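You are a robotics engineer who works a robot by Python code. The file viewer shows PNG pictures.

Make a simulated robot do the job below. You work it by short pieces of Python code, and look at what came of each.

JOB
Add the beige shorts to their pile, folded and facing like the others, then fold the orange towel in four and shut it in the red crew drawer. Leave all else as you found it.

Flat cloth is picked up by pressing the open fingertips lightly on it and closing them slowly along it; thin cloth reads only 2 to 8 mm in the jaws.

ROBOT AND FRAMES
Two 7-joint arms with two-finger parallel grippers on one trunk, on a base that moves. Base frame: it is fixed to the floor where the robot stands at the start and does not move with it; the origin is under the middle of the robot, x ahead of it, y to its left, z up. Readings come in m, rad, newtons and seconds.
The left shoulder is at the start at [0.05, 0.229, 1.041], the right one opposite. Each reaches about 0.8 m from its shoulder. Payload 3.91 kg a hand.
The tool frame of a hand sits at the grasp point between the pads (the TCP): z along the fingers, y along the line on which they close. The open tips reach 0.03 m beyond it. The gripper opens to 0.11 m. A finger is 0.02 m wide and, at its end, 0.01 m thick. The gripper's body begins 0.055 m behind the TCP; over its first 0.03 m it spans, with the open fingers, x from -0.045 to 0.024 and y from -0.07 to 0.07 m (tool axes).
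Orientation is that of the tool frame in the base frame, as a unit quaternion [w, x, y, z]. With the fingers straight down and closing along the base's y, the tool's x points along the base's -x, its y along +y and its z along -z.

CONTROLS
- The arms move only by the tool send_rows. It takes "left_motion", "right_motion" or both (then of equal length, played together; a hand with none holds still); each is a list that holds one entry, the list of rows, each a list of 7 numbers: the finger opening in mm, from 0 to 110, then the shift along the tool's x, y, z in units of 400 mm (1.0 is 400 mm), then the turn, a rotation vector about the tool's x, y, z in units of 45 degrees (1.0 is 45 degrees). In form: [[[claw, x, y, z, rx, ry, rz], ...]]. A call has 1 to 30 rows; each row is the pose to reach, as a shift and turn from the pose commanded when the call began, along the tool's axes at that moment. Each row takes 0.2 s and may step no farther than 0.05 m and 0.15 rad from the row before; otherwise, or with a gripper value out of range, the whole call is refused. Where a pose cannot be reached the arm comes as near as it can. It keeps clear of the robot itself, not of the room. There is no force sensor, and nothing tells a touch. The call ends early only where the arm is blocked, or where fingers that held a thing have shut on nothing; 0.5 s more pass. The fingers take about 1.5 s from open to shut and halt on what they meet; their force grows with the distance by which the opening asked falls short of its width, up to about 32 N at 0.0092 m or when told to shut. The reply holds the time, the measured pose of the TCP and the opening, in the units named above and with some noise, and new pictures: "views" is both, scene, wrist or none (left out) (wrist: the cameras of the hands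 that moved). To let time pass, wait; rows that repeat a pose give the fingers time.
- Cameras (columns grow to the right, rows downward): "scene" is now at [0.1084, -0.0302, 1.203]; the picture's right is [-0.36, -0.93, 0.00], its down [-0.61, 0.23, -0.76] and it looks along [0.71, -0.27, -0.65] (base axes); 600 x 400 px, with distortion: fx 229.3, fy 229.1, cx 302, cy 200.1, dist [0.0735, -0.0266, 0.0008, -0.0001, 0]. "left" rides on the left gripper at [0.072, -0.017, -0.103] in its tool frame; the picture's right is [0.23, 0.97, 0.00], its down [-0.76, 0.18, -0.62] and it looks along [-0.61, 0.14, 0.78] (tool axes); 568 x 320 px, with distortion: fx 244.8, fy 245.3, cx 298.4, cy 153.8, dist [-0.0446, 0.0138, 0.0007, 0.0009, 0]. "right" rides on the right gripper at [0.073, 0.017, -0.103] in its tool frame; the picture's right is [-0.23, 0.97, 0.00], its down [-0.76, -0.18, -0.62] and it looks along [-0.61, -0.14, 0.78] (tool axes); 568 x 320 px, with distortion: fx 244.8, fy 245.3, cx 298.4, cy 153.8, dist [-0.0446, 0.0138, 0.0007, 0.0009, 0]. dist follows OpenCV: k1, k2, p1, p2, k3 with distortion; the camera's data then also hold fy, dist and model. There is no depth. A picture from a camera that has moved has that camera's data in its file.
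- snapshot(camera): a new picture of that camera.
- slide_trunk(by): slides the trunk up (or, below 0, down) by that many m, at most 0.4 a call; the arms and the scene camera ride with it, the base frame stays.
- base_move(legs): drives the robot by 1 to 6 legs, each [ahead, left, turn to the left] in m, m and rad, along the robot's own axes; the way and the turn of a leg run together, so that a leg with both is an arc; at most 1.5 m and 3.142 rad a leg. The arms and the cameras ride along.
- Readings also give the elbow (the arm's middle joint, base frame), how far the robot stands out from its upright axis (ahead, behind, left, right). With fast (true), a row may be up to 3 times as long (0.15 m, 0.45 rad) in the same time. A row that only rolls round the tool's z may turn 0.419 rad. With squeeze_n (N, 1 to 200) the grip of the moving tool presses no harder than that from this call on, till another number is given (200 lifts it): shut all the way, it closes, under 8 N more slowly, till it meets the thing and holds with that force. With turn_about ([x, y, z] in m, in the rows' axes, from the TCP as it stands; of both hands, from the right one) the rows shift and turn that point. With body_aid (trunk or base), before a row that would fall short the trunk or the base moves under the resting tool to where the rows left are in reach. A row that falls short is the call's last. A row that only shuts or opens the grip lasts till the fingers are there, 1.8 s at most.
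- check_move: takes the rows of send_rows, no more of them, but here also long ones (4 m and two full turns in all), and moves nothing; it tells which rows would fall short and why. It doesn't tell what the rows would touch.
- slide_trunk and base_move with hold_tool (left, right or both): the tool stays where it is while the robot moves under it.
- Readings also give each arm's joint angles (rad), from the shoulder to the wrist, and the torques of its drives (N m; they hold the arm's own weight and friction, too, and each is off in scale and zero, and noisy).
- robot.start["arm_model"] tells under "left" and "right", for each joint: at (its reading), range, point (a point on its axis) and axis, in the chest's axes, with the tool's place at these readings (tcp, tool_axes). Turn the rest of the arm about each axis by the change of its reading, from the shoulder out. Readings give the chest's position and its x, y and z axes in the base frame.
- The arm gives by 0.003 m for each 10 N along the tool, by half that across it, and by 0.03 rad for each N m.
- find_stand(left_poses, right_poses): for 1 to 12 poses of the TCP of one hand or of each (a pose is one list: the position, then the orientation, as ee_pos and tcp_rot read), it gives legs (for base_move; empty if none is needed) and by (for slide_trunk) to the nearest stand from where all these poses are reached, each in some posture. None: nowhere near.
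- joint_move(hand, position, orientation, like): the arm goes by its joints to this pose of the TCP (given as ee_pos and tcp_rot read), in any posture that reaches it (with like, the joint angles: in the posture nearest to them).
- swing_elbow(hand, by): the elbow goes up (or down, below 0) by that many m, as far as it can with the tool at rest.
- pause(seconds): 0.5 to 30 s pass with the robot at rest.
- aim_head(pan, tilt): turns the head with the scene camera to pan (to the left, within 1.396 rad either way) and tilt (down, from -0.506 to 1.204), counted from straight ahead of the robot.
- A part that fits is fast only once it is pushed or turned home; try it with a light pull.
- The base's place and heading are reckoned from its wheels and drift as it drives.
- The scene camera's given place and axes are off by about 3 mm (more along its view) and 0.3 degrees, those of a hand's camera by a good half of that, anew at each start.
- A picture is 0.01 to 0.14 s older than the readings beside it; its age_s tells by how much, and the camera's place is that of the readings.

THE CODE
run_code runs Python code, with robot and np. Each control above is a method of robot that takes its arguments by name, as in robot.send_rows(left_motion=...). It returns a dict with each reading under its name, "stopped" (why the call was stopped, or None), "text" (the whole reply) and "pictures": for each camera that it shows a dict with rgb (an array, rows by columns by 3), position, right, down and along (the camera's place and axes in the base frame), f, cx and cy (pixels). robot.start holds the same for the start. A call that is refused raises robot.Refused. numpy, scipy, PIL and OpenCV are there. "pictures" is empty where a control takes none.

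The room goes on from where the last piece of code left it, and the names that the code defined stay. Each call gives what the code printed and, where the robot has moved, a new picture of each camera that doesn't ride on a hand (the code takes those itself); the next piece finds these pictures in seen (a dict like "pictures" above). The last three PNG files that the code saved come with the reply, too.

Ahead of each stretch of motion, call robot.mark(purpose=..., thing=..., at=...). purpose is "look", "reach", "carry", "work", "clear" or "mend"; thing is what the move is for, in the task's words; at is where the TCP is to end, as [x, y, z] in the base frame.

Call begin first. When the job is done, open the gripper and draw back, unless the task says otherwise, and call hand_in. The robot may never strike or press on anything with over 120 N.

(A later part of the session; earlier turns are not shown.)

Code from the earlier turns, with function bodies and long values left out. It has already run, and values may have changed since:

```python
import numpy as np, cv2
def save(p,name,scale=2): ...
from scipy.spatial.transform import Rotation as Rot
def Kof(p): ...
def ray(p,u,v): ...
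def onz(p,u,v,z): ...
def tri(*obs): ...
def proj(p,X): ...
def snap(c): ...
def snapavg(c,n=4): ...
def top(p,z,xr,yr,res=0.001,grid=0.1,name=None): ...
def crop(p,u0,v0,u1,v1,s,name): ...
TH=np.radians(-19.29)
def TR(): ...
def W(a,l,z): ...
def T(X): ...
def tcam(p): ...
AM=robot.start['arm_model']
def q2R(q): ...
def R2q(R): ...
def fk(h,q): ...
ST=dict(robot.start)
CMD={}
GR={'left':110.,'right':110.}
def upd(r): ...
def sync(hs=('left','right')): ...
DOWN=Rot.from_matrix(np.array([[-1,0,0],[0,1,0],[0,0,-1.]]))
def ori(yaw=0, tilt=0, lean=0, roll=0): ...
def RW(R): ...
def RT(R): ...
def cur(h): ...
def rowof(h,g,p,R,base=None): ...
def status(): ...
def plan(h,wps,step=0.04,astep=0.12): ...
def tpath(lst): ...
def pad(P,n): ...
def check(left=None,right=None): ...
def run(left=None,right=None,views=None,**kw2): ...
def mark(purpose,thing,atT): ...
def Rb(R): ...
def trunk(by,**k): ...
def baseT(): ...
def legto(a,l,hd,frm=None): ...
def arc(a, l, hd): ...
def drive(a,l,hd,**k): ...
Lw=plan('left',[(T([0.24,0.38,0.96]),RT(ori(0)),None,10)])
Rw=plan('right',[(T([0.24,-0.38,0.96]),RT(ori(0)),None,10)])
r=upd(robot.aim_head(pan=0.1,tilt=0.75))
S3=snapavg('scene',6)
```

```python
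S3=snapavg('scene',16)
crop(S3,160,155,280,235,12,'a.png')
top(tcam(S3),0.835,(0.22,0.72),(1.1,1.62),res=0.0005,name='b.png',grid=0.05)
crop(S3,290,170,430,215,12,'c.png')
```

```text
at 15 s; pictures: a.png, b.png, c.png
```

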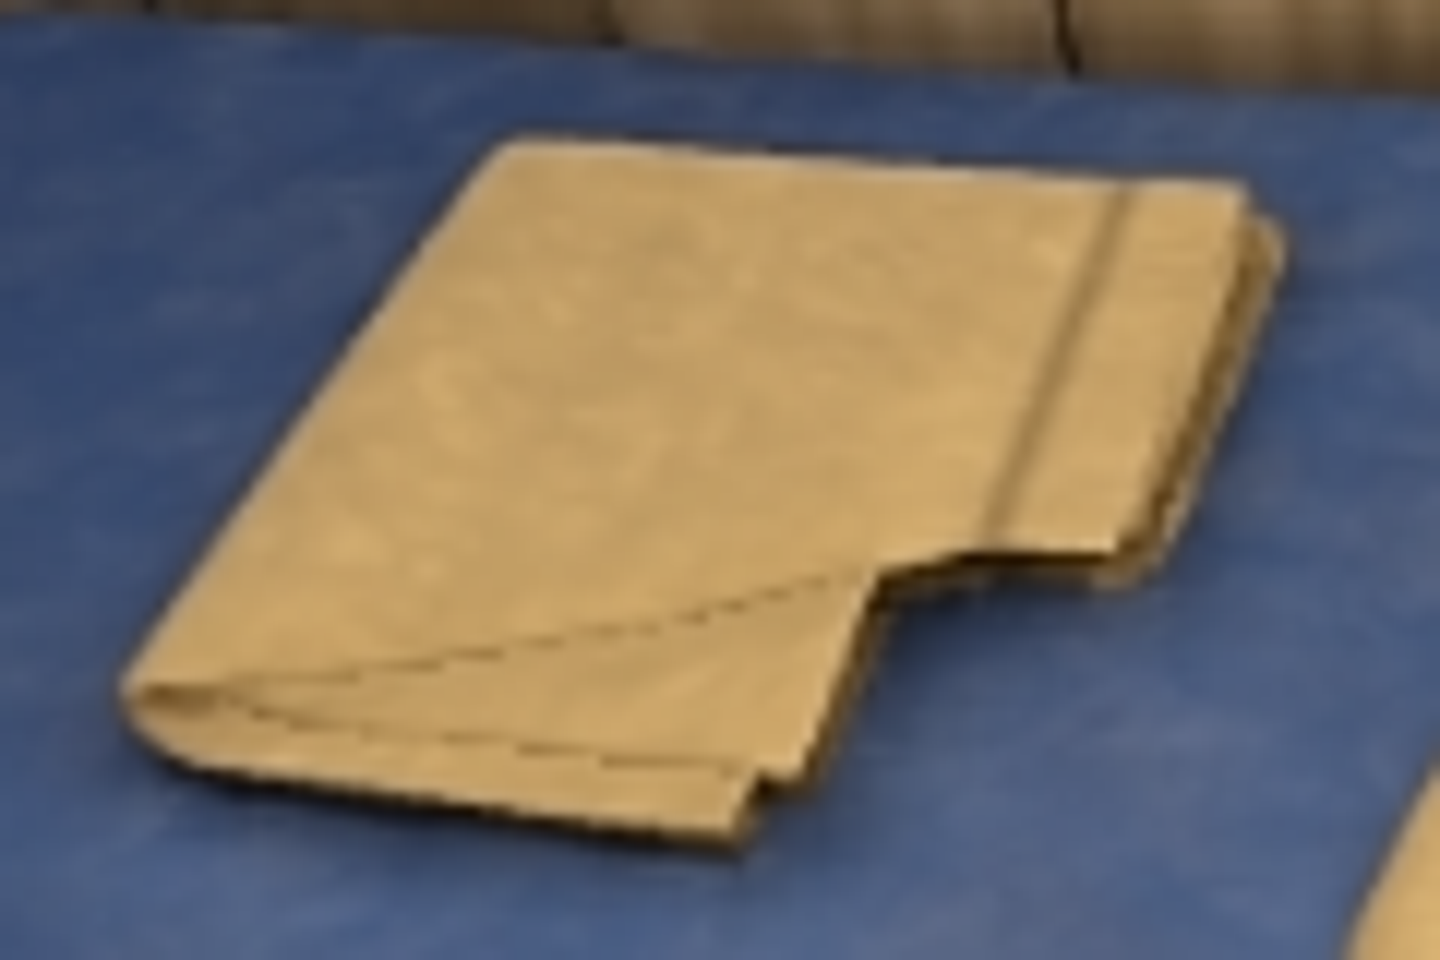

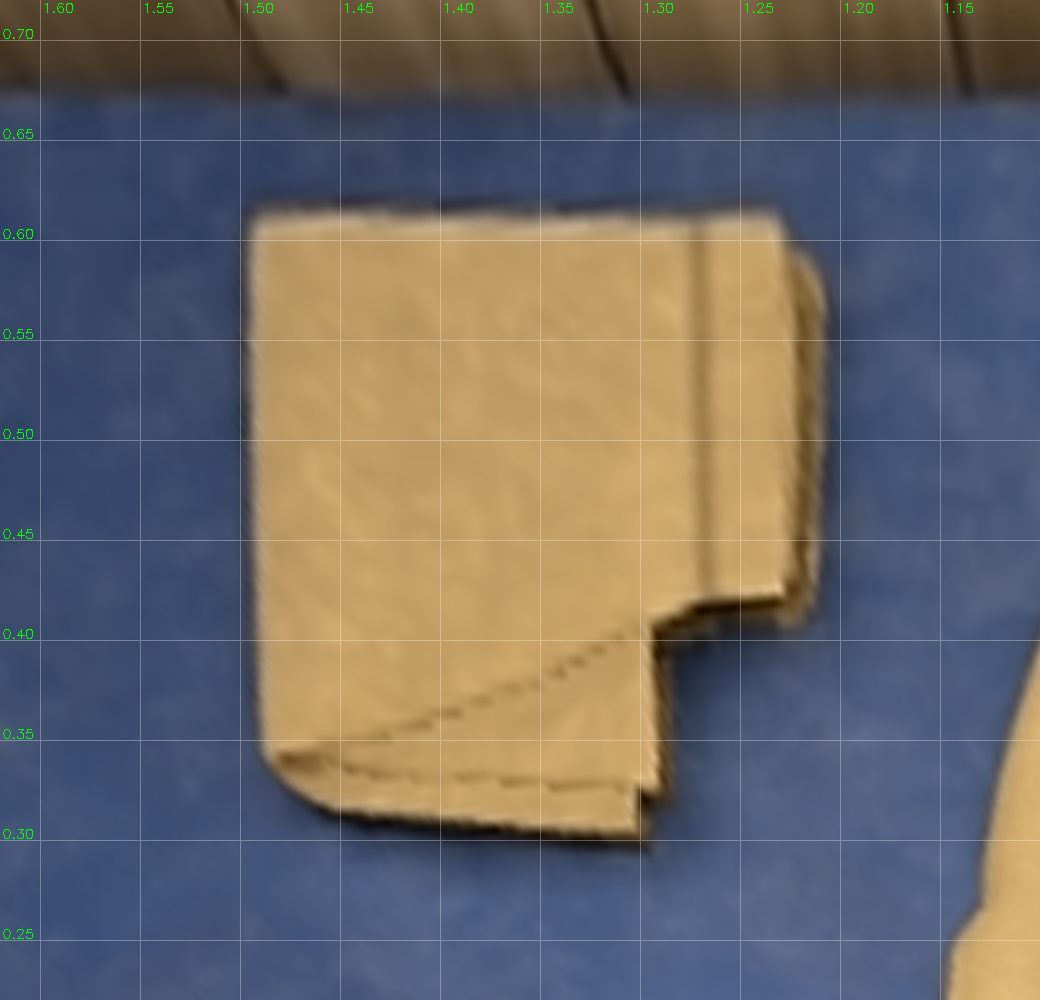

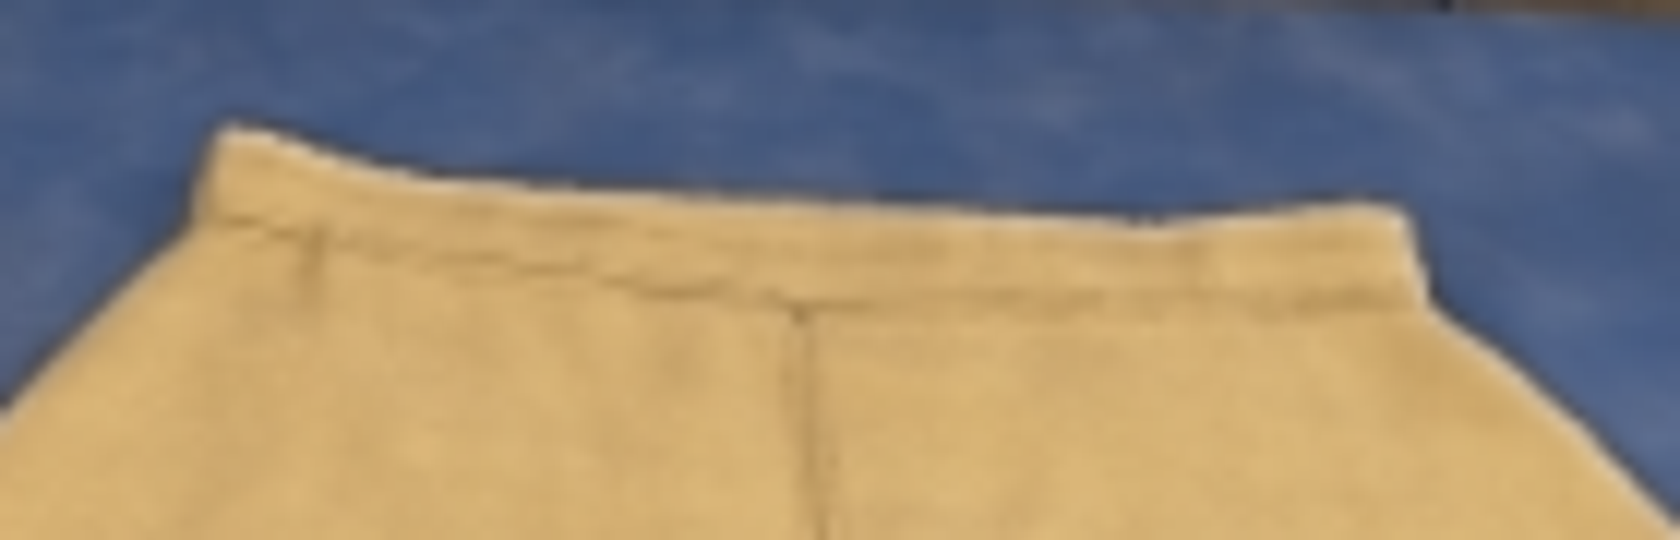

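```python
def chk1(h,poses):
    r=robot.check_move(**{h+'_motion':[[rowof(h,g,W(*p),RW(R)) for p,R,g in poses]]});return r['text']
b=baseT()
for z in [0.8,1.0,0.65]:
    poses=[((b[0]+0.35,b[1]+0.1,z+0.05),ori(0),0),((b[0]+0.35,b[1],z),ori(0,-30),0)]+[((b[0]+x,b[1],z),ori(0,-45),0) for x in np.arange(0.30,0.0,-0.02)]
    print(z,chk1('left',poses))
```

```text
0.8 left hand would fall short: row 9, 10, 11, 12, 13, 14, 15, 16, 17 (row 9: the arm would meet the robot's body; short by 0.005 m and 0.0 rad; no clear posture reaches the last pose from here; it does with the base -0.2 m ahead and 0.0 to the left; with body_aid the robot looks for a place from which the rows are in reach)
1.0 left hand would fall short: row 12, 13, 14, 15, 16, 17 (row 12: the arm would meet the robot's body; short by 0.017 m and 0.0 rad; no clear posture reaches the last pose from here; it does with the base -0.141 m ahead and 0.141 to the left; with body_aid the robot looks for a place from which the rows are in reach)
0.65 left hand would fall short: row 2, 3, 4, 5, 9, 10, 11, 12, 13, 14, 15, 16, 17 (row 2: the arm is stretched; short by 0.009 m and 0.052 rad; no clear posture reaches the last pose from here; it does with the base -0.2 m ahead and 0.0 to the left and the trunk moved by -0.15; with body_aid the robot looks for a place from which the rows are in reach)
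at 15 s; pictures: scene
```

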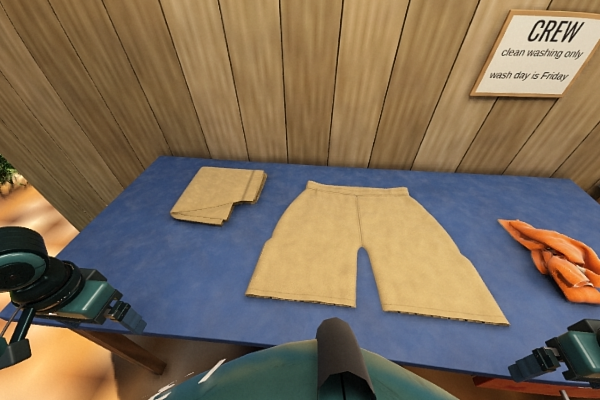

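```python
import re
def probe(z,ang,tilt=-45):
    d=np.array([np.cos(np.radians(ang)),np.sin(np.radians(ang))])
    xs=np.arange(0.30,0.05,-0.01)
    poses=[((b[0]+0.33,b[1]+0.2,z+0.05),ori(0),0),((*(b[:2]+d*0.34),z),ori(ang,-30),0)]+[((*(b[:2]+d*x),z),ori(ang,tilt),0) for x in xs]
    t=chk1('left',poses)
    m=re.search(r'\(row (\d+): ([^;]*); short by ([\d.]+) m',t)
    if not m: return t
    i=int(m.group(1))-3
    return round(xs[max(i,0)]+float(m.group(3))-0.028,3),i,m.group(2)
for z in [0.72,0.76,0.8,0.84,0.88,0.92,0.96,1.0,1.05,1.1,1.15]:
    print(z,probe(z,0),probe(z,40))
```

```text
0.72 (np.float64(0.167), 11, "the arm would meet the robot's body") (np.float64(0.241), 4, "the arm would meet the robot's body")
0.76 (np.float64(0.167), 11, "the arm would meet the robot's body") (np.float64(0.241), 4, "the arm would meet the robot's body")
0.8 (np.float64(0.157), 12, "the arm would meet the robot's body") (np.float64(0.229), 5, "the arm would meet the robot's body")
0.84 (np.float64(0.111), 17, "the arm would meet the robot's body") (np.float64(0.188), 9, "the arm would meet the robot's body")
0.88 (np.float64(0.11), 17, "the arm would meet the robot's body") (np.float64(0.188), 9, "the arm would meet the robot's body")
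0.92 (np.float64(0.109), 17, "the arm would meet the robot's body") (np.float64(0.188), 9, "the arm would meet the robot's body")
0.96 (np.float64(0.11), 17, "the arm would meet the robot's body") (np.float64(0.188), 9, "the arm would meet the robot's body")
1.0 (np.float64(0.109), 17, "the arm would meet the robot's body") (np.float64(0.187), 9, "the arm would meet the robot's body")
1.05 (np.float64(0.108), 17, "the arm would meet the robot's body") (np.float64(0.189), 9, 'joint 4 at its end (1 is at the shoulder)')
1.1 (np.float64(0.131), 15, "the arm would meet the robot's body") (np.float64(0.199), 8, 'joint 4 at its end (1 is at the shoulder)')
1.15 (np.float64(0.131), 15, "the arm would meet the robot's body") (np.float64(0.193), 9, 'joint 4 at its end (1 is at the shoulder)')
at 15 s; pictures: scene
```

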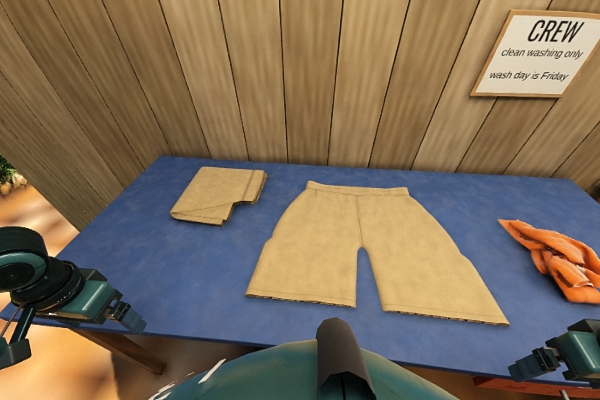

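```python
s3=tcam(S3)
top(s3,0.808,(0.04,0.66),(0.48,1.24),res=0.0005,name='a.png',grid=0.05)
def emu(base,chestz,L=None,Rr=None):
    # check poses as if the robot stood at base=(a,l,deg) with that chest height
    b=baseT();dz=ST['chest position'][2]-chestz;Rz=Rot.from_euler('z',b[2]-np.radians(base[2]));kw={}
    for h,P in(('left',L),('right',Rr)):
        if P is None: continue
        rows=[]
        for p,R in P:
            p2=Rz.apply(np.array(p)-[base[0],base[1],0])+[b[0],b[1],dz]
            rows.append(rowof(h,50,W(*p2),RW(Rz*R)))
        kw[h+'_motion']=[rows]
    return robot.check_move(**kw)['text']
for rl in [90,-90]:
  for cz in [1.04,1.1]:
    print(rl,cz,emu((-0.195,1.15,0),cz,[((0.1,1.3,0.92),ori(0)),((0.125,1.15,0.9),ori(0)),((0.125,1.15,0.83),ori(0)),((0.125,1.09,0.98),ori(0))],
      [((0.3,0.9,0.92),ori(0,20,0,rl)),((0.515,1.025,0.9),ori(0,40,0,rl*1.999)),((0.515,1.025,0.83),ori(0,40,0,180)),((0.515,1.0,0.93),ori(0,40,0,180))]))
```

```text
90 1.04 left hand would fall short: row 1 (row 1: joint 4 at its end (1 is at the shoulder); short by 0.199 m and 0.0 rad; another posture of the arm reaches the last pose; with body_aid the robot looks for a place from which the rows are in reach)
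right hand would fall short: row 2, 3, 4 (row 2: joint 7 at its end (1 is at the shoulder); short by 0.125 m and 2.356 rad; another posture of the arm reaches the last pose; with body_aid the robot looks for a place from which the rows are in reach)
90 1.1 left hand would fall short: row 1 (row 1: joint 4 at its end (1 is at the shoulder); short by 0.14 m and 0.0 rad; another posture of the arm reaches the last pose; with body_aid the robot looks for a place from which the rows are in reach)
right hand would fall short: row 2, 3, 4 (row 2: joint 7 at its end (1 is at the shoulder); short by 0.121 m and 2.286 rad; another posture of the arm reaches the last pose; with body_aid the robot looks for a place from which the rows are in reach)
-90 1.04 left hand would fall short: row 1 (row 1: joint 4 at its end (1 is at the shoulder); short by 0.199 m and 0.0 rad; another posture of the arm reaches the last pose; with body_aid the robot looks for a place from which the rows are in reach)
right hand would fall short: row 1, 2, 3, 4 (row 1: joint 7 at its end (1 is at the shoulder); short by 0.141 m and 0.698 rad; another posture of the arm reaches the last pose; with body_aid the robot looks for a place from which the rows are in reach)
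-90 1.1 left hand would fall short: row 1 (row 1: joint 4 at its end (1 is at the shoulder); short by 0.14 m and 0.0 rad; another posture of the arm reaches the last pose; with body_aid the robot looks for a place from which the rows are in reach)
right hand would fall short: row 1, 2, 3, 4 (row 1: joint 3, 7 at its end (1 is at the shoulder); short by 0.123 m and 0.646 rad; another posture of the arm reaches the last pose; with body_aid the robot looks for a place from which the rows are in reach)
at 15 s; pictures: scene, a.png
```

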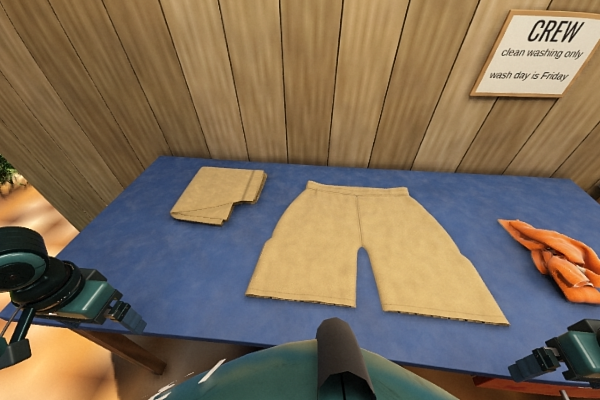

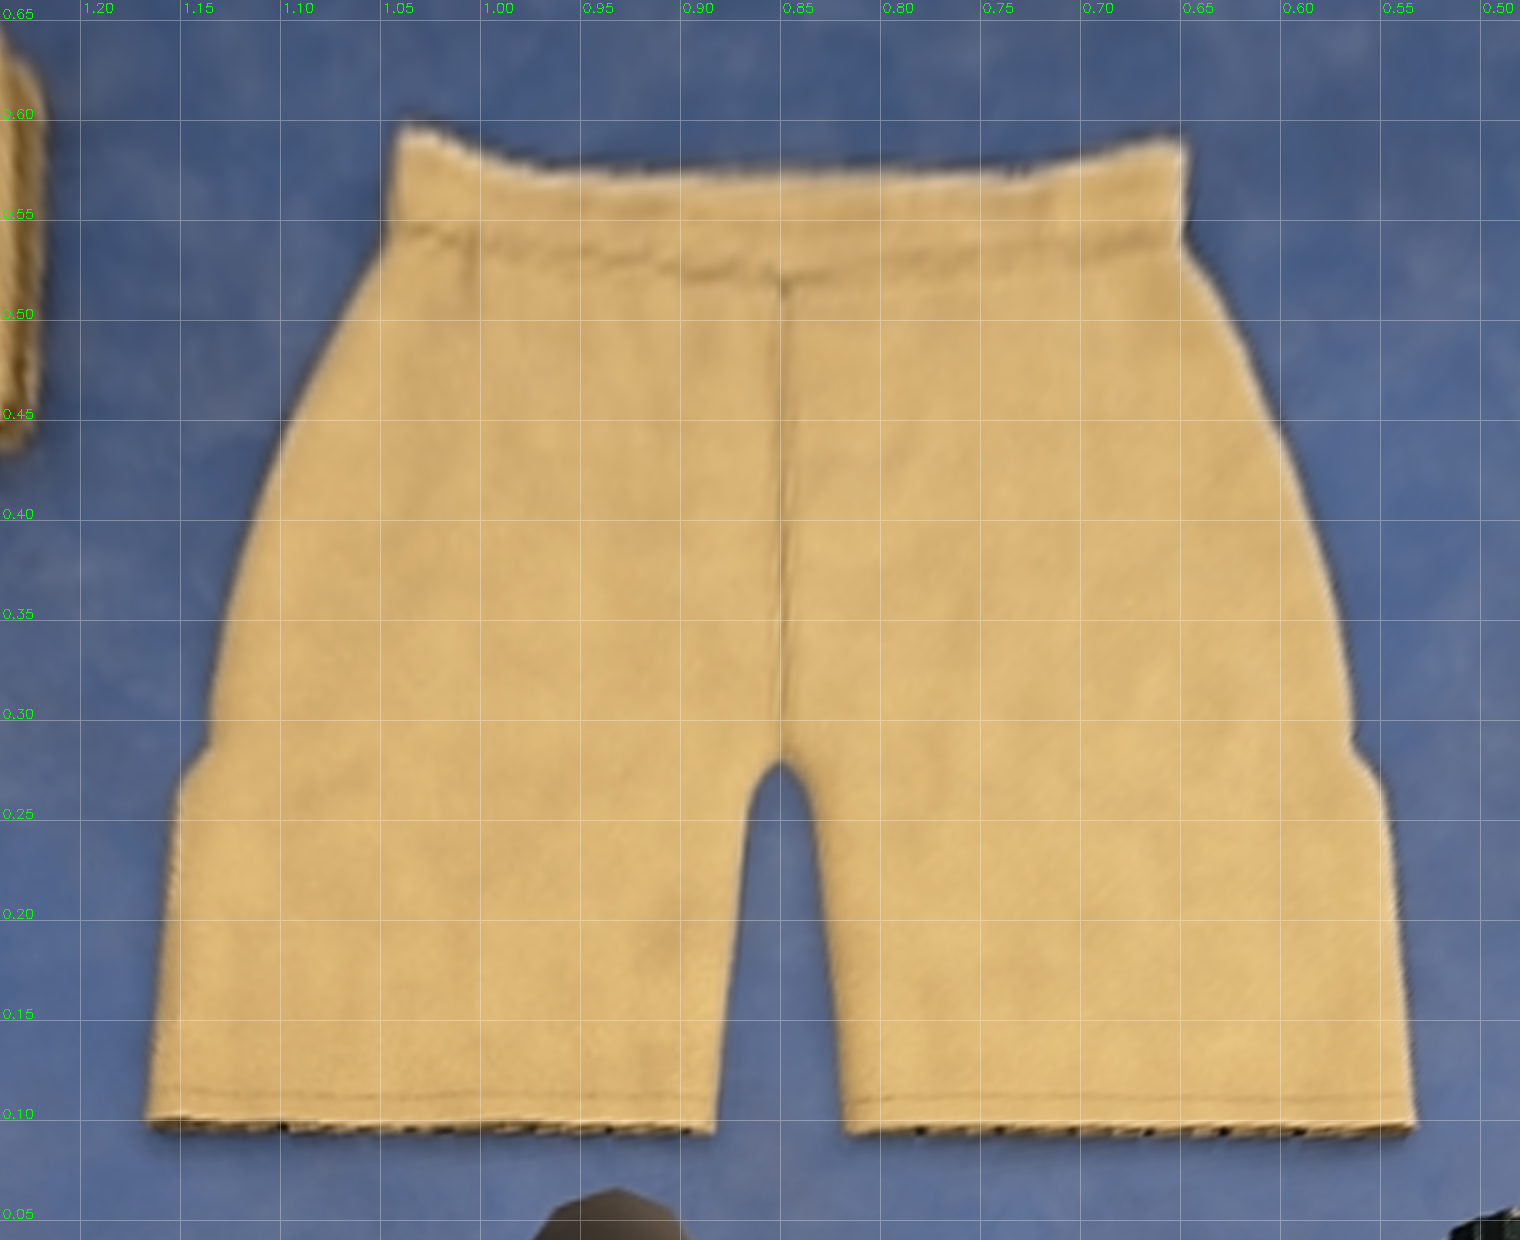

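```python
def jac(h,q):
    m=AM[h];Rm=np.eye(3);t=np.zeros(3);P=[];A=[]
    for i in range(7):
        p=np.array(m['point'][i]);a=np.array(m['axis'][i]);a=a/np.linalg.norm(a)
        P.append(Rm@p+t);A.append(Rm@a)
        Ri=Rot.from_rotvec(a*(q[i]-m['at'][i])).as_matrix();t=Rm@(p-Ri@p)+t;Rm=Rm@Ri
    x=Rm@np.array(m['tcp'])+t
    J=np.array([np.r_[np.cross(A[i],x-P[i]),A[i]] for i in range(7)]).T
    return x,Rot.from_matrix(Rm@np.array(m['tool_axes']).T),J,P
def ik(h,q,p,R,it=12,lim=True):
    q=np.array(q,float);rg=np.array(AM[h]['range'])
    for _ in range(it):
        x,Rc,J,P=jac(h,q);e=np.r_[p-x,0.3*(R*Rc.inv()).as_rotvec()];J=J.copy();J[3:]*=0.3
        q+=J.T@np.linalg.solve(J@J.T+1e-4*np.eye(6),e)
        if lim: q=np.clip(q,rg[:,0],rg[:,1])
    x,Rc,J,P=jac(h,q)
    return q,np.linalg.norm(p-x),P
def simpath(h,wps,base,chestz,q0=None,lim=False):
    q=np.array(ST[h+'_joint angles'] if q0 is None else q0);x,Rc,_,_=jac(h,q)
    Rz=Rot.from_euler('z',-base[2],degrees=True);o=np.array([base[0],base[1],chestz])
    for p,R in wps:
        p2=Rz.apply(np.array(p)-o);R2=Rz*R;rv=(Rc.inv()*R2).as_rotvec()
        n=int(max(2,np.linalg.norm(p2-x)/0.03,np.linalg.norm(rv)/0.12))
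        for s in np.linspace(0,1,n+1)[1:]:
            q,e,P=ik(h,q,x+(p2-x)*s,Rc*Rot.from_rotvec(rv*s),4,lim)
        print(h,np.round(p,3),'q',q.round(2),'e %.3f'%e,'elb',(Rz.inv().apply(P[3])+o).round(2),'sw %.3f'%np.linalg.norm(P[5]-P[1]))
        x,Rc=p2,R2
    return q
for rl in [90,-90,0]:
    simpath('right',[((0.3,0.9,0.92),ori(0,20,0,rl)),((0.515,1.025,0.9),ori(0,40,0,rl*1.999)),((0.515,1.025,0.83),ori(0,40,0,rl*2))],(-0.195,1.15,0),1.08)
q=simpath('left',[((0.125,1.4,0.85),ori(0)),((0.125,1.15,0.9),ori(0)),((0.125,1.15,0.83),ori(0))],(-0.195,1.15,0),1.08)
```

```text
right [0.3  0.9  0.92] q [ 1.44  0.99 -1.35  1.93 -1.88  1.49 -0.65] e 0.000 elb [0.04 0.67 1.06] sw 0.381
right [0.515 1.025 0.9  ] q [ 1.34  0.29 -1.23  1.04 -2.37  1.16  0.76] e 0.000 elb [0.15 0.85 1.02] sw 0.549
right [0.515 1.025 0.83 ] q [ 1.24  0.27 -1.26  0.97 -2.43  1.03  0.79] e 0.000 elb [0.14 0.86 0.99] sw 0.558
right [0.3  0.9  0.92] q [ 1.46  0.99 -1.37  1.93 -1.87  1.48 -3.79] e 0.000 elb [0.04 0.67 1.06] sw 0.381
right [0.515 1.025 0.9  ] q [ 1.53  0.32 -1.62  1.04 -2.1   1.01 -5.39] e 0.000 elb [0.16 0.84 1.07] sw 0.549
right [0.515 1.025 0.83 ] q [ 1.42  0.29 -1.66  0.97 -2.18  0.89 -5.34] e 0.000 elb [0.15 0.85 1.03] sw 0.558
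right [0.3  0.9  0.92] q [ 1.44  0.99 -1.35  1.93 -1.88  1.49 -2.22] e 0.000 elb [0.04 0.67 1.06] sw 0.381
right [0.515 1.025 0.9  ] q [ 1.43  0.32 -1.42  1.04 -2.24  1.09 -2.31] e 0.000 elb [0.15 0.84 1.04] sw 0.549
right [0.515 1.025 0.83 ] q [ 1.33  0.29 -1.46  0.97 -2.31  0.96 -2.27] e 0.000 elb [0.15 0.85 1.01] sw 0.558
left [0.125 1.4   0.85 ] q [ 1.27  1.21 -1.4   2.34  1.42 -1.56  1.12] e 0.000 elb [-0.02  1.66  1.05] sw 0.274
left [0.125 1.15  0.9  ] q [ 1.42  0.28 -1.4   2.04  1.5  -1.75  1.74] e 0.000 elb [0.16 1.44 1.04] sw 0.354
left [0.125 1.15  0.83 ] q [ 1.31  0.29 -1.53  2.02  1.33 -1.65  1.71] e 0.000 elb [0.15 1.45 1.  ] sw 0.359
at 15 s; pictures: none, as the robot has not moved
```

```python
def rows_of(h,v):
    out=[];prev=np.zeros(3)
    for p,R,g in v:
        r=rowof(h,g,p,R);rv=np.array(r[4:])*np.pi/4;n=np.linalg.norm(rv)
        if n>1e-6:
            alt=rv*(1-2*np.pi/n)
            if np.linalg.norm(alt-prev)<np.linalg.norm(rv-prev): rv=alt
        prev=rv;out.append(r[:4]+[float(x) for x in rv/(np.pi/4)])
    return out
def check(left=None,right=None):
    P={h:v for h,v in(('left',left),('right',right)) if v};n=max(len(v) for v in P.values())
    idx=sorted(set(np.linspace(0,n-1,min(n,30)).round().astype(int)))
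    kw={h+'_motion':[rows_of(h,[v[i] for i in idx])] for h,v in ((h,pad(v,n)) for h,v in P.items())}
    r=robot.check_move(**kw);print(n,'rows:',r['text'][:900]);return r['text'].startswith('every row')
def run(left=None,right=None,views=None,tol=0.012,**kw2):
    P={h:v for h,v in(('left',left),('right',right)) if v};n=max(len(v) for v in P.values())
    P={h:pad(v,n) for h,v in P.items()}
    k=int(np.ceil(n/30));b=np.linspace(0,n,k+1).round().astype(int)
    for i0,i1 in zip(b[:-1],b[1:]):
        kw={h+'_motion':[rows_of(h,v[i0:i1])] for h,v in P.items()}
        if views and i1==n: kw['views']=views
        r=upd(robot.send_rows(**kw,**kw2))
        for h,v in P.items(): CMD[h]=(v[i1-1][0],v[i1-1][1]);GR[h]=v[i1-1][2]
        bad=r['stopped'] or any(np.linalg.norm(np.array(r[h+'_ee_pos'])-CMD[h][0])>tol for h in P)
        if bad:
            print('!!',r['text'][:1500]);sync(P.keys());r['bad']=True;return r
    r['bad']=False
    return r
def tip2tcp(p,R): return np.array(p)-R.apply([0,0,0.03])
def tipof(h):
    p,R=cur(h);return p+R.apply([0,0,0.03])
mark('reach','beige shorts',(0.125,1.15,0.90))
drive(-0.19,1.10,0)
dz=ST['chest position'][2]-1.08
Lw=plan('left',[((0.14,1.32,0.90+dz-0.03),ori(0),90,11),((0.125,1.15,0.90+dz),ori(0),50,14)])
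Rw=plan('right',[((0.32,0.84,0.88+dz),ori(0,20,0,90),90,13),((0.53,1.03,0.90+dz),ori(0,42,0,180),50,13)])
ok=check(Lw,Rw)
```

```text
None [-0.1926  1.0997 -0.0003]
26 rows: every row is in reach
at 16 s; pictures: scene
```

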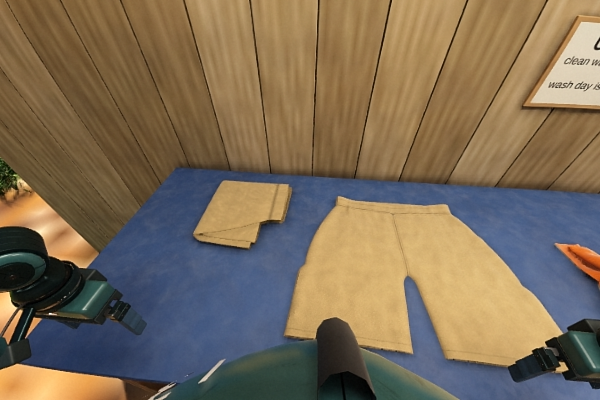

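```python
S4=snapavg('scene',8)
r=run(Lw,Rw)
if not r['bad']:
    trunk(1.08-ST['chest position'][2])
status()
L1=snapavg('left');R1=snapavg('right');S5=snapavg('scene')
save(L1,'a.png');save(R1,'b.png')
top(tcam(S4),0.808,(0.04,0.70),(0.48,1.6),res=0.0008,name='c.png',grid=0.05)
```

```text
left T [0.1249 1.1512 0.9002] err [0. 0. 0.] w 0.05 z [ 0. -0. -1.] y [ 0.  1. -0.] q [ 1.43  0.46 -1.39  2.18  1.52 -1.74  1.7 ] elb [0.14 1.45 1.04]
right T [0.5305 1.0317 0.9014] err [0. 0. 0.] w 0.0497 z [ 0.67 -0.   -0.74] y [ 0. -1.  0.] q [ 1.35  0.11 -1.22  0.88 -2.45  1.12  0.8 ] elb [0.16 0.85 1.02]
base T [-0.1923  1.1   ] hd -0.0 chest z 1.0787 out [0.75, 0.3, 0.41, 0.32] t 24.4 stopped None
at 24 s; pictures: scene, a.png, b.png, c.png
```

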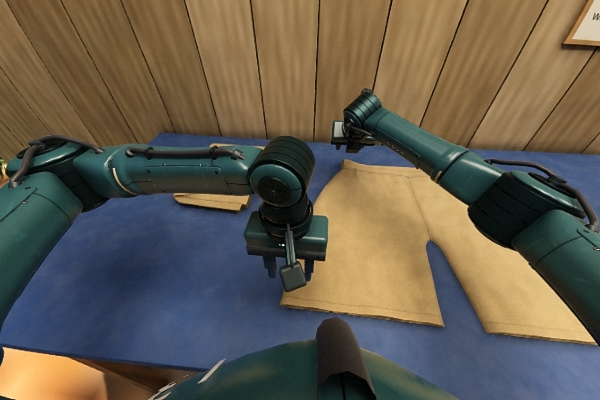

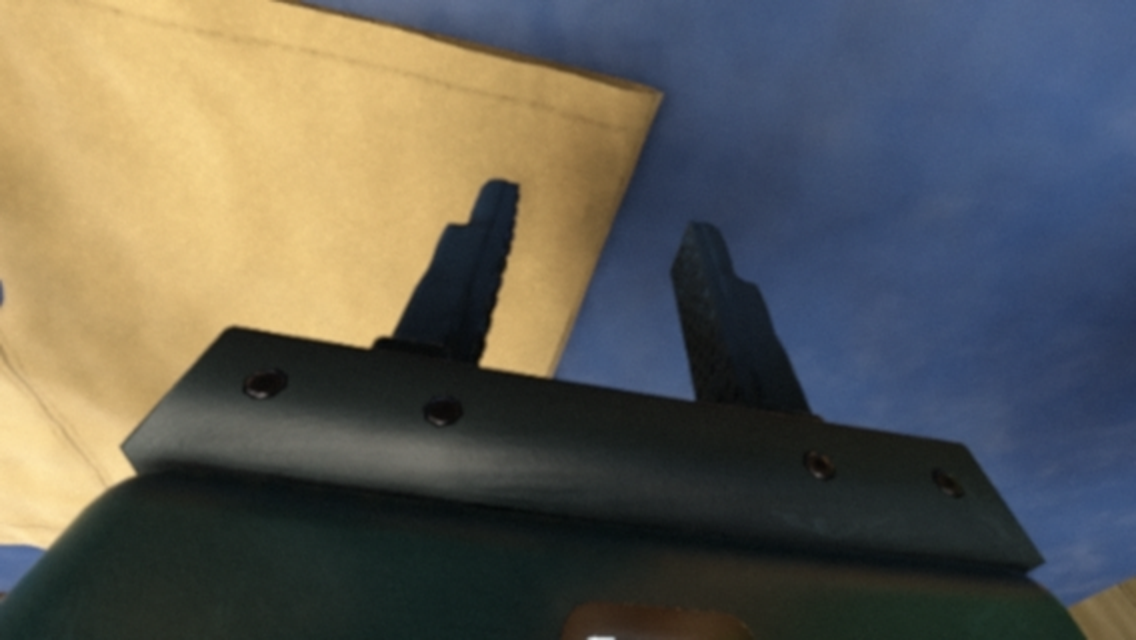

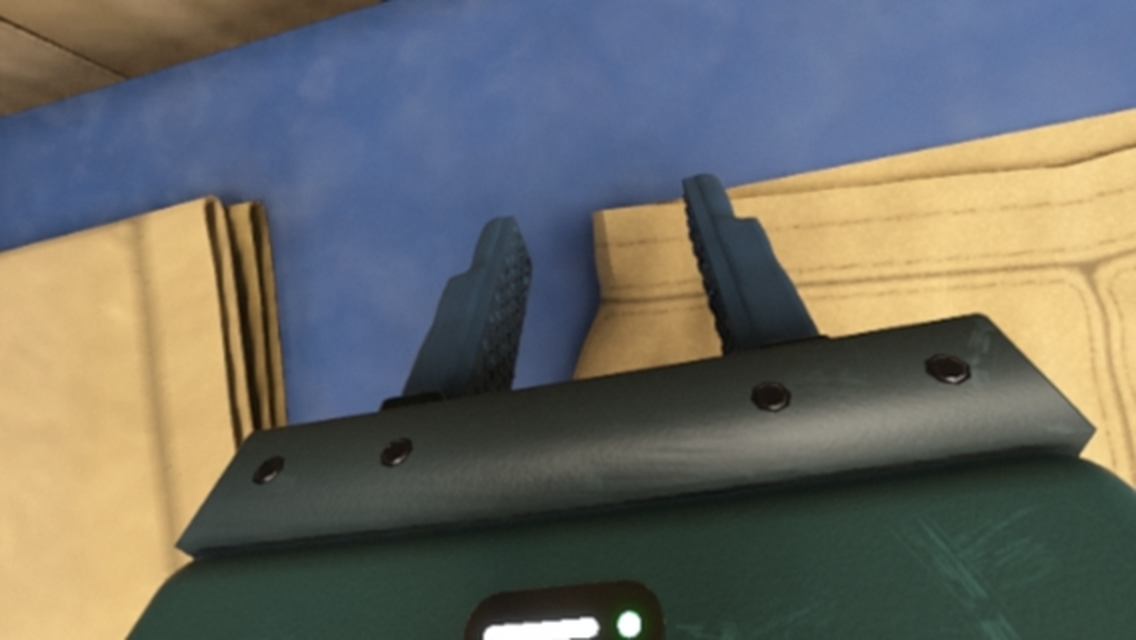

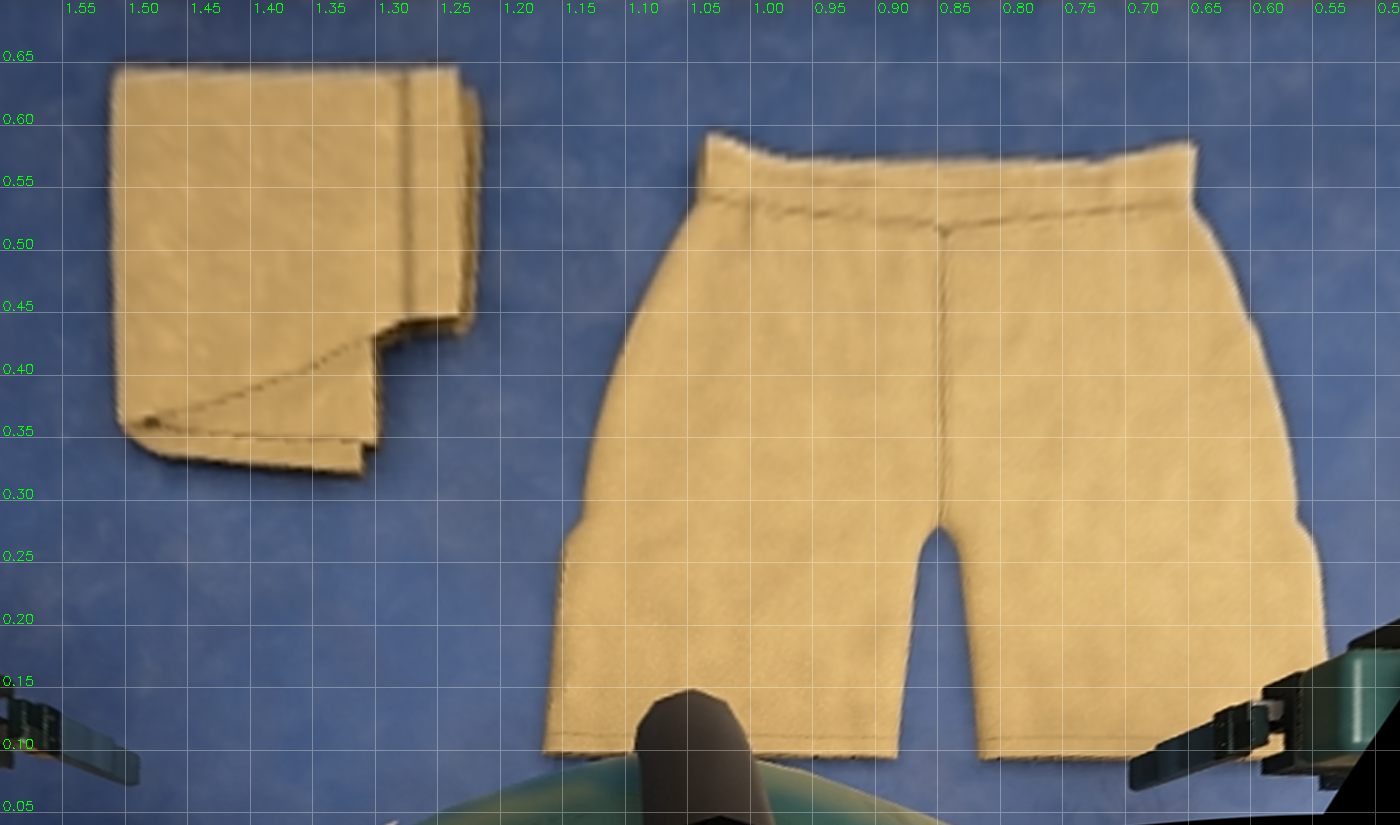

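```python
s4,s5,l1,r1=map(tcam,(S4,S5,L1,R1))
def viatop(p,a,l,z): return (p,*proj(p,[a,l,z])[0])
print('waist corner',tri(viatop(s4,0.594,1.034,0.808),(r1,299,106)))
print('band seam',tri(viatop(s4,0.541,1.036,0.808),(r1,302,150)))
print('band centre',tri(viatop(s4,0.515,0.845,0.808),(r1,546,134)))
print('pile corner',tri(viatop(s4,0.647,1.234,0.808),(r1,103,99)))
print('pile seam',tri(viatop(s4,0.647,1.276,0.808),(r1,67,110)))
print('hem corner',tri(viatop(s4,0.097,1.166,0.808),(l1,331,47)))
top(r1,0.808,(0.45,0.70),(0.8,1.35),res=0.0004,name='a.png',grid=0.05)
top(l1,0.805,(0.05,0.3),(0.95,1.3),res=0.0004,name='b.png',grid=0.05)
```

```text
waist corner (array([0.5696, 1.0362, 0.8294]), [0.0004, 0.0004])
band seam (array([0.534 , 1.039 , 0.8156]), [0.0023, 0.0023])
band centre (array([0.5129, 0.8461, 0.81  ]), [0.0002, 0.0002])
pile corner (array([0.6206, 1.2285, 0.8269]), [0.0023, 0.0023])
pile seam (array([0.6171, 1.2684, 0.83  ]), [0.002, 0.002])
hem corner (array([0.0892, 1.1638, 0.8382]), [0.0015, 0.0015])
at 24 s; pictures: a.png, b.png
```

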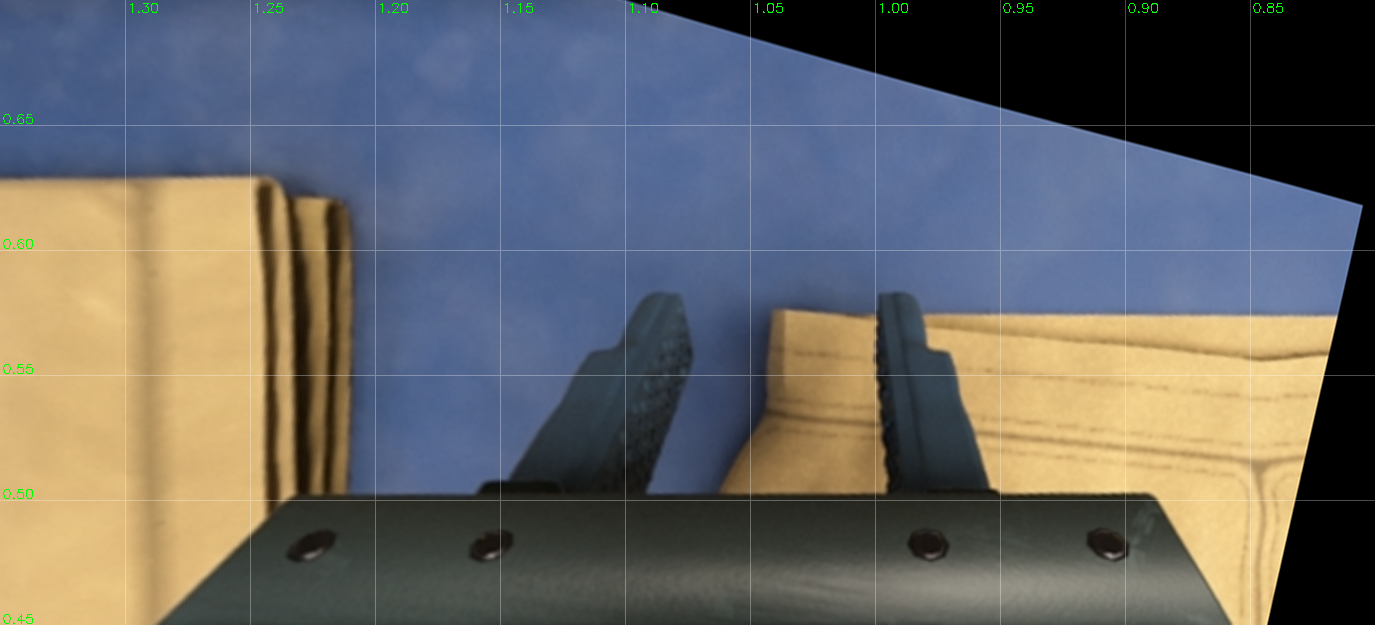

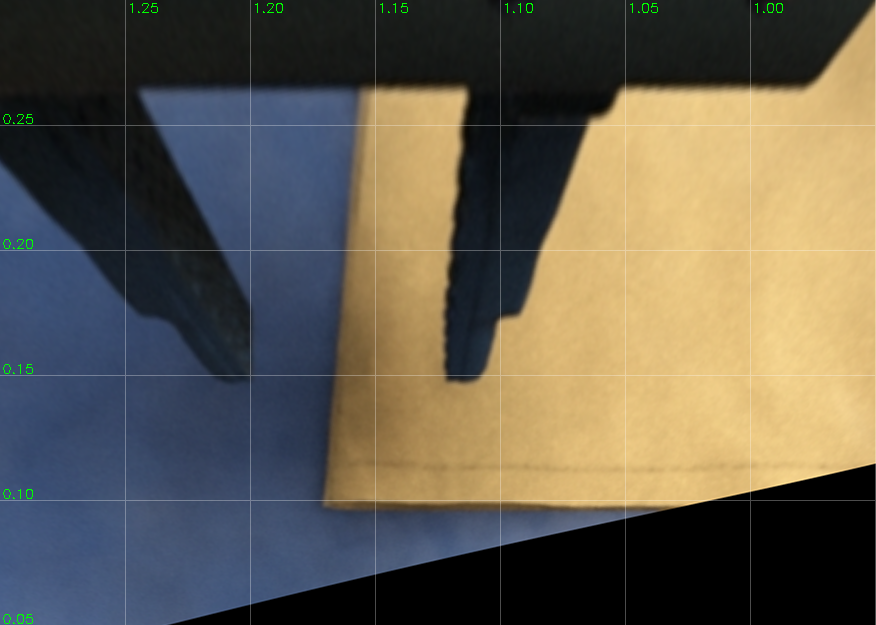

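```python
def tq(h): return np.array(ST[h+'_joint torques'])
def force(h,t0):
    x,Rc,J,P=jac(h,np.array(ST[h+'_joint angles']))
    return -np.linalg.lstsq(J[:3].T,tq(h)-t0,rcond=None)[0]
mark('reach','beige shorts',(0.12,1.149,0.83))
RL=ori(0);RR=ori(0,42,0,180)
Lw=plan('left',[((0.12,1.149,0.848),RL,50,2),((0.12,1.149,0.833),RL,50,2)])
Rw=plan('right',[((0.541,1.025,0.847),RR,50,2),((0.541,1.025,0.832),RR,50,2)])
r=run(Lw,Rw);status();t0={h:tq(h) for h in CMD};print(t0)
r=run(plan('left',[((0.12,1.149,0.829),RL,50,1)]),plan('right',[((0.541,1.025,0.828),RR,50,1)]));status()
print({h:force(h,t0[h]) for h in CMD})
save(snapavg('left'),'a.png');save(snapavg('right'),'b.png')
```

```text
left T [0.1203 1.1492 0.8357] err [0.3 0.2 2.7] w 0.0497 z [-0. -0. -1.] y [ 0.  1. -0.] q [ 1.31  0.47 -1.51  2.17  1.35 -1.65  1.68] elb [0.14 1.45 1.01]
right T [0.5403 1.0251 0.8326] err [-0.7  0.1  0.6] w 0.0497 z [ 0.67  0.   -0.74] y [ 0. -1. -0.] q [ 1.27  0.06 -1.25  0.7  -2.47  0.95  0.77] elb [0.16 0.87 0.99]
base T [-0.1923  1.1001] hd -0.0 chest z 1.0791 out [0.76, 0.3, 0.41, 0.3] t 25.5 stopped None
{'left': array([ 7.97, -1.54,  3.57,  1.95,  0.04,  0.27, -0.18]), 'right': array([19.45,  0.6 ,  2.4 ,  2.25, -0.23, -0.18, -0.08])}
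left T [0.1202 1.1492 0.8353] err [0.2 0.2 6.3] w 0.0493 z [ 0.   -0.01 -1.  ] y [ 0.    1.   -0.01] q [ 1.3   0.48 -1.51  2.17  1.34 -1.64  1.68] elb [0.13 1.45 1.  ]
right T [0.5401 1.0253 0.8321] err [-0.9  0.3  4.1] w 0.05 z [ 0.67  0.   -0.74] y [ 0. -1.  0.] q [ 1.27  0.06 -1.25  0.7  -2.48  0.94  0.77] elb [0.16 0.87 0.99]
base T [-0.1923  1.1001] hd -0.0 chest z 1.079 out [0.76, 0.3, 0.41, 0.3] t 26.1 stopped None
{'left': array([-1.7892,  0.9457,  9.528 ]), 'right': array([-0.5362, -1.8154,  5.0044])}
at 26 s; pictures: scene, a.png, b.png
```

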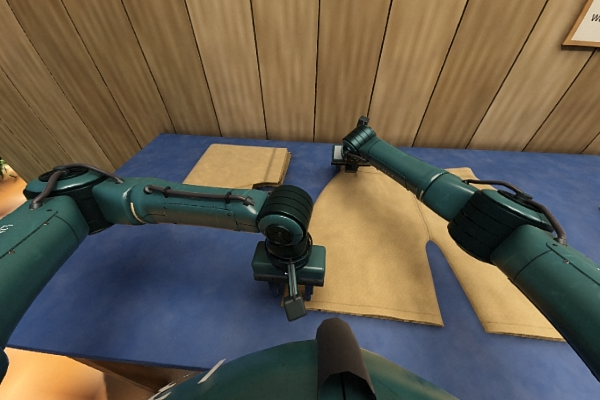

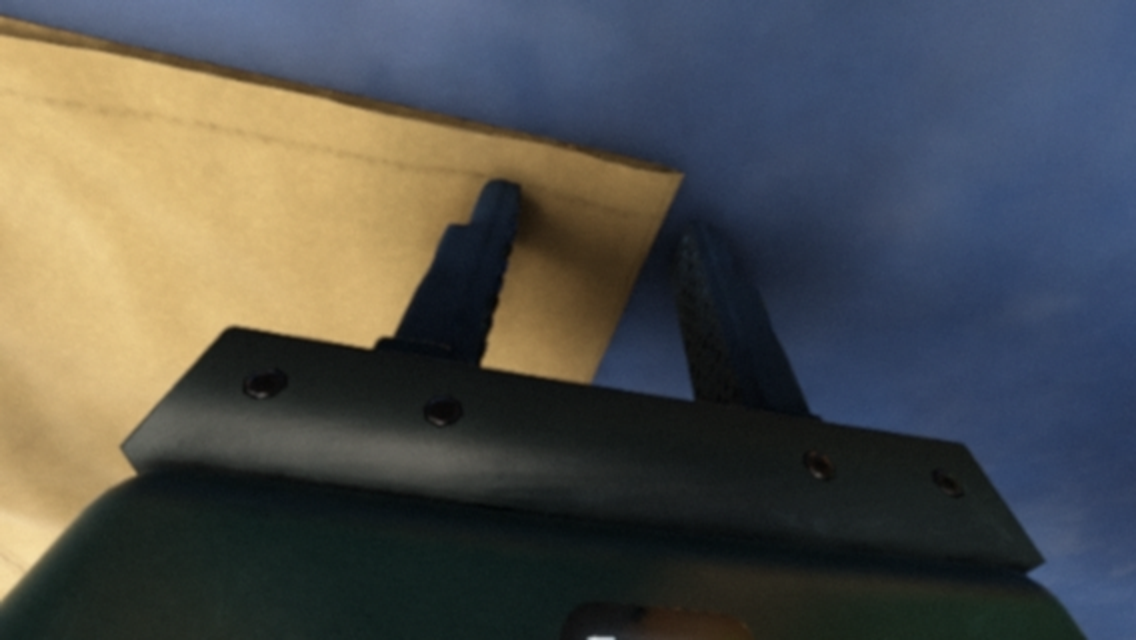

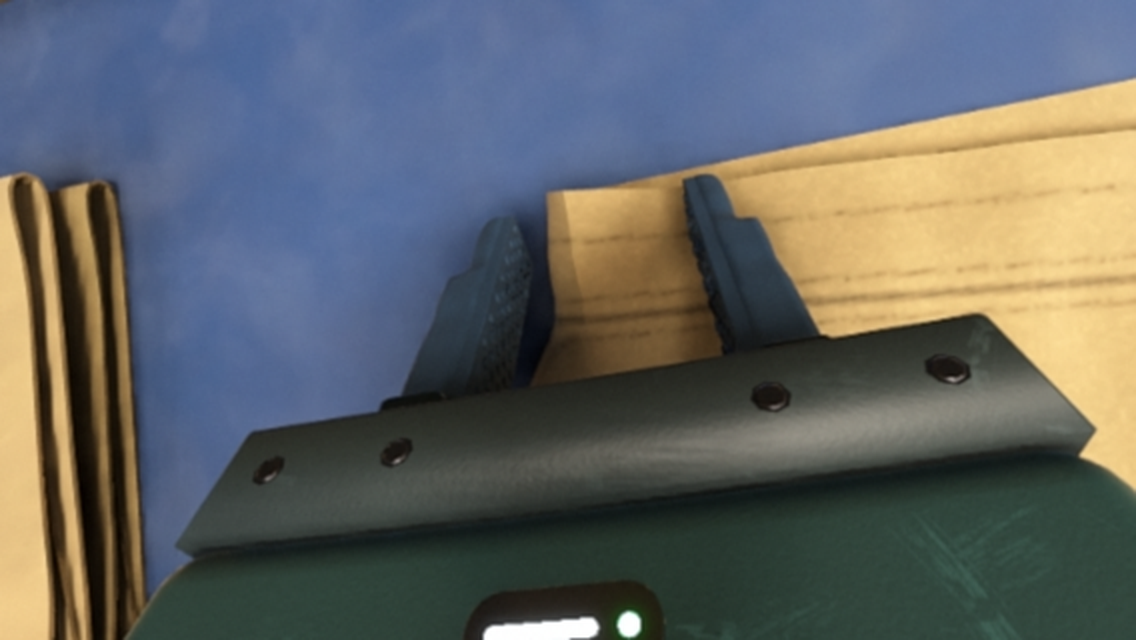

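```python
mark('work','beige shorts',(0.12,1.127,0.835))
RL2=ori(0,0,-2);RR2=ori(0,42,-2,180)
Lw=plan('left',[((0.12,1.148,0.832),RL2,46,1),((0.12,1.127,0.832),RL2,4,9),(None,None,0,1),(None,None,0,1)])
Rw=plan('right',[((0.541,1.024,0.829),RR2,46,1),((0.541,1.003,0.829),RR2,4,9),(None,None,0,1),(None,None,0,1)])
r=run(Lw,Rw);status()
save(snapavg('left'),'a.png');save(snapavg('right'),'b.png')
```

```text
left T [0.1209 1.1276 0.8356] err [0.9 0.6 3.6] w 0.0084 z [-0.   -0.03 -1.  ] y [-0.    1.   -0.03] q [ 1.3   0.41 -1.5   2.13  1.33 -1.63  1.7 ] elb [0.14 1.43 1.  ]
right T [0.54   1.0051 0.8321] err [-1.   2.1  3.1] w 0.0073 z [ 0.67 -0.02 -0.74] y [ 0.   -1.    0.03] q [ 1.27  0.11 -1.26  0.75 -2.48  0.96  0.76] elb [0.16 0.85 0.99]
base T [-0.1923  1.1   ] hd -0.0 chest z 1.0785 out [0.76, 0.3, 0.39, 0.31] t 33.7 stopped None
at 34 s; pictures: scene, a.png, b.png
```

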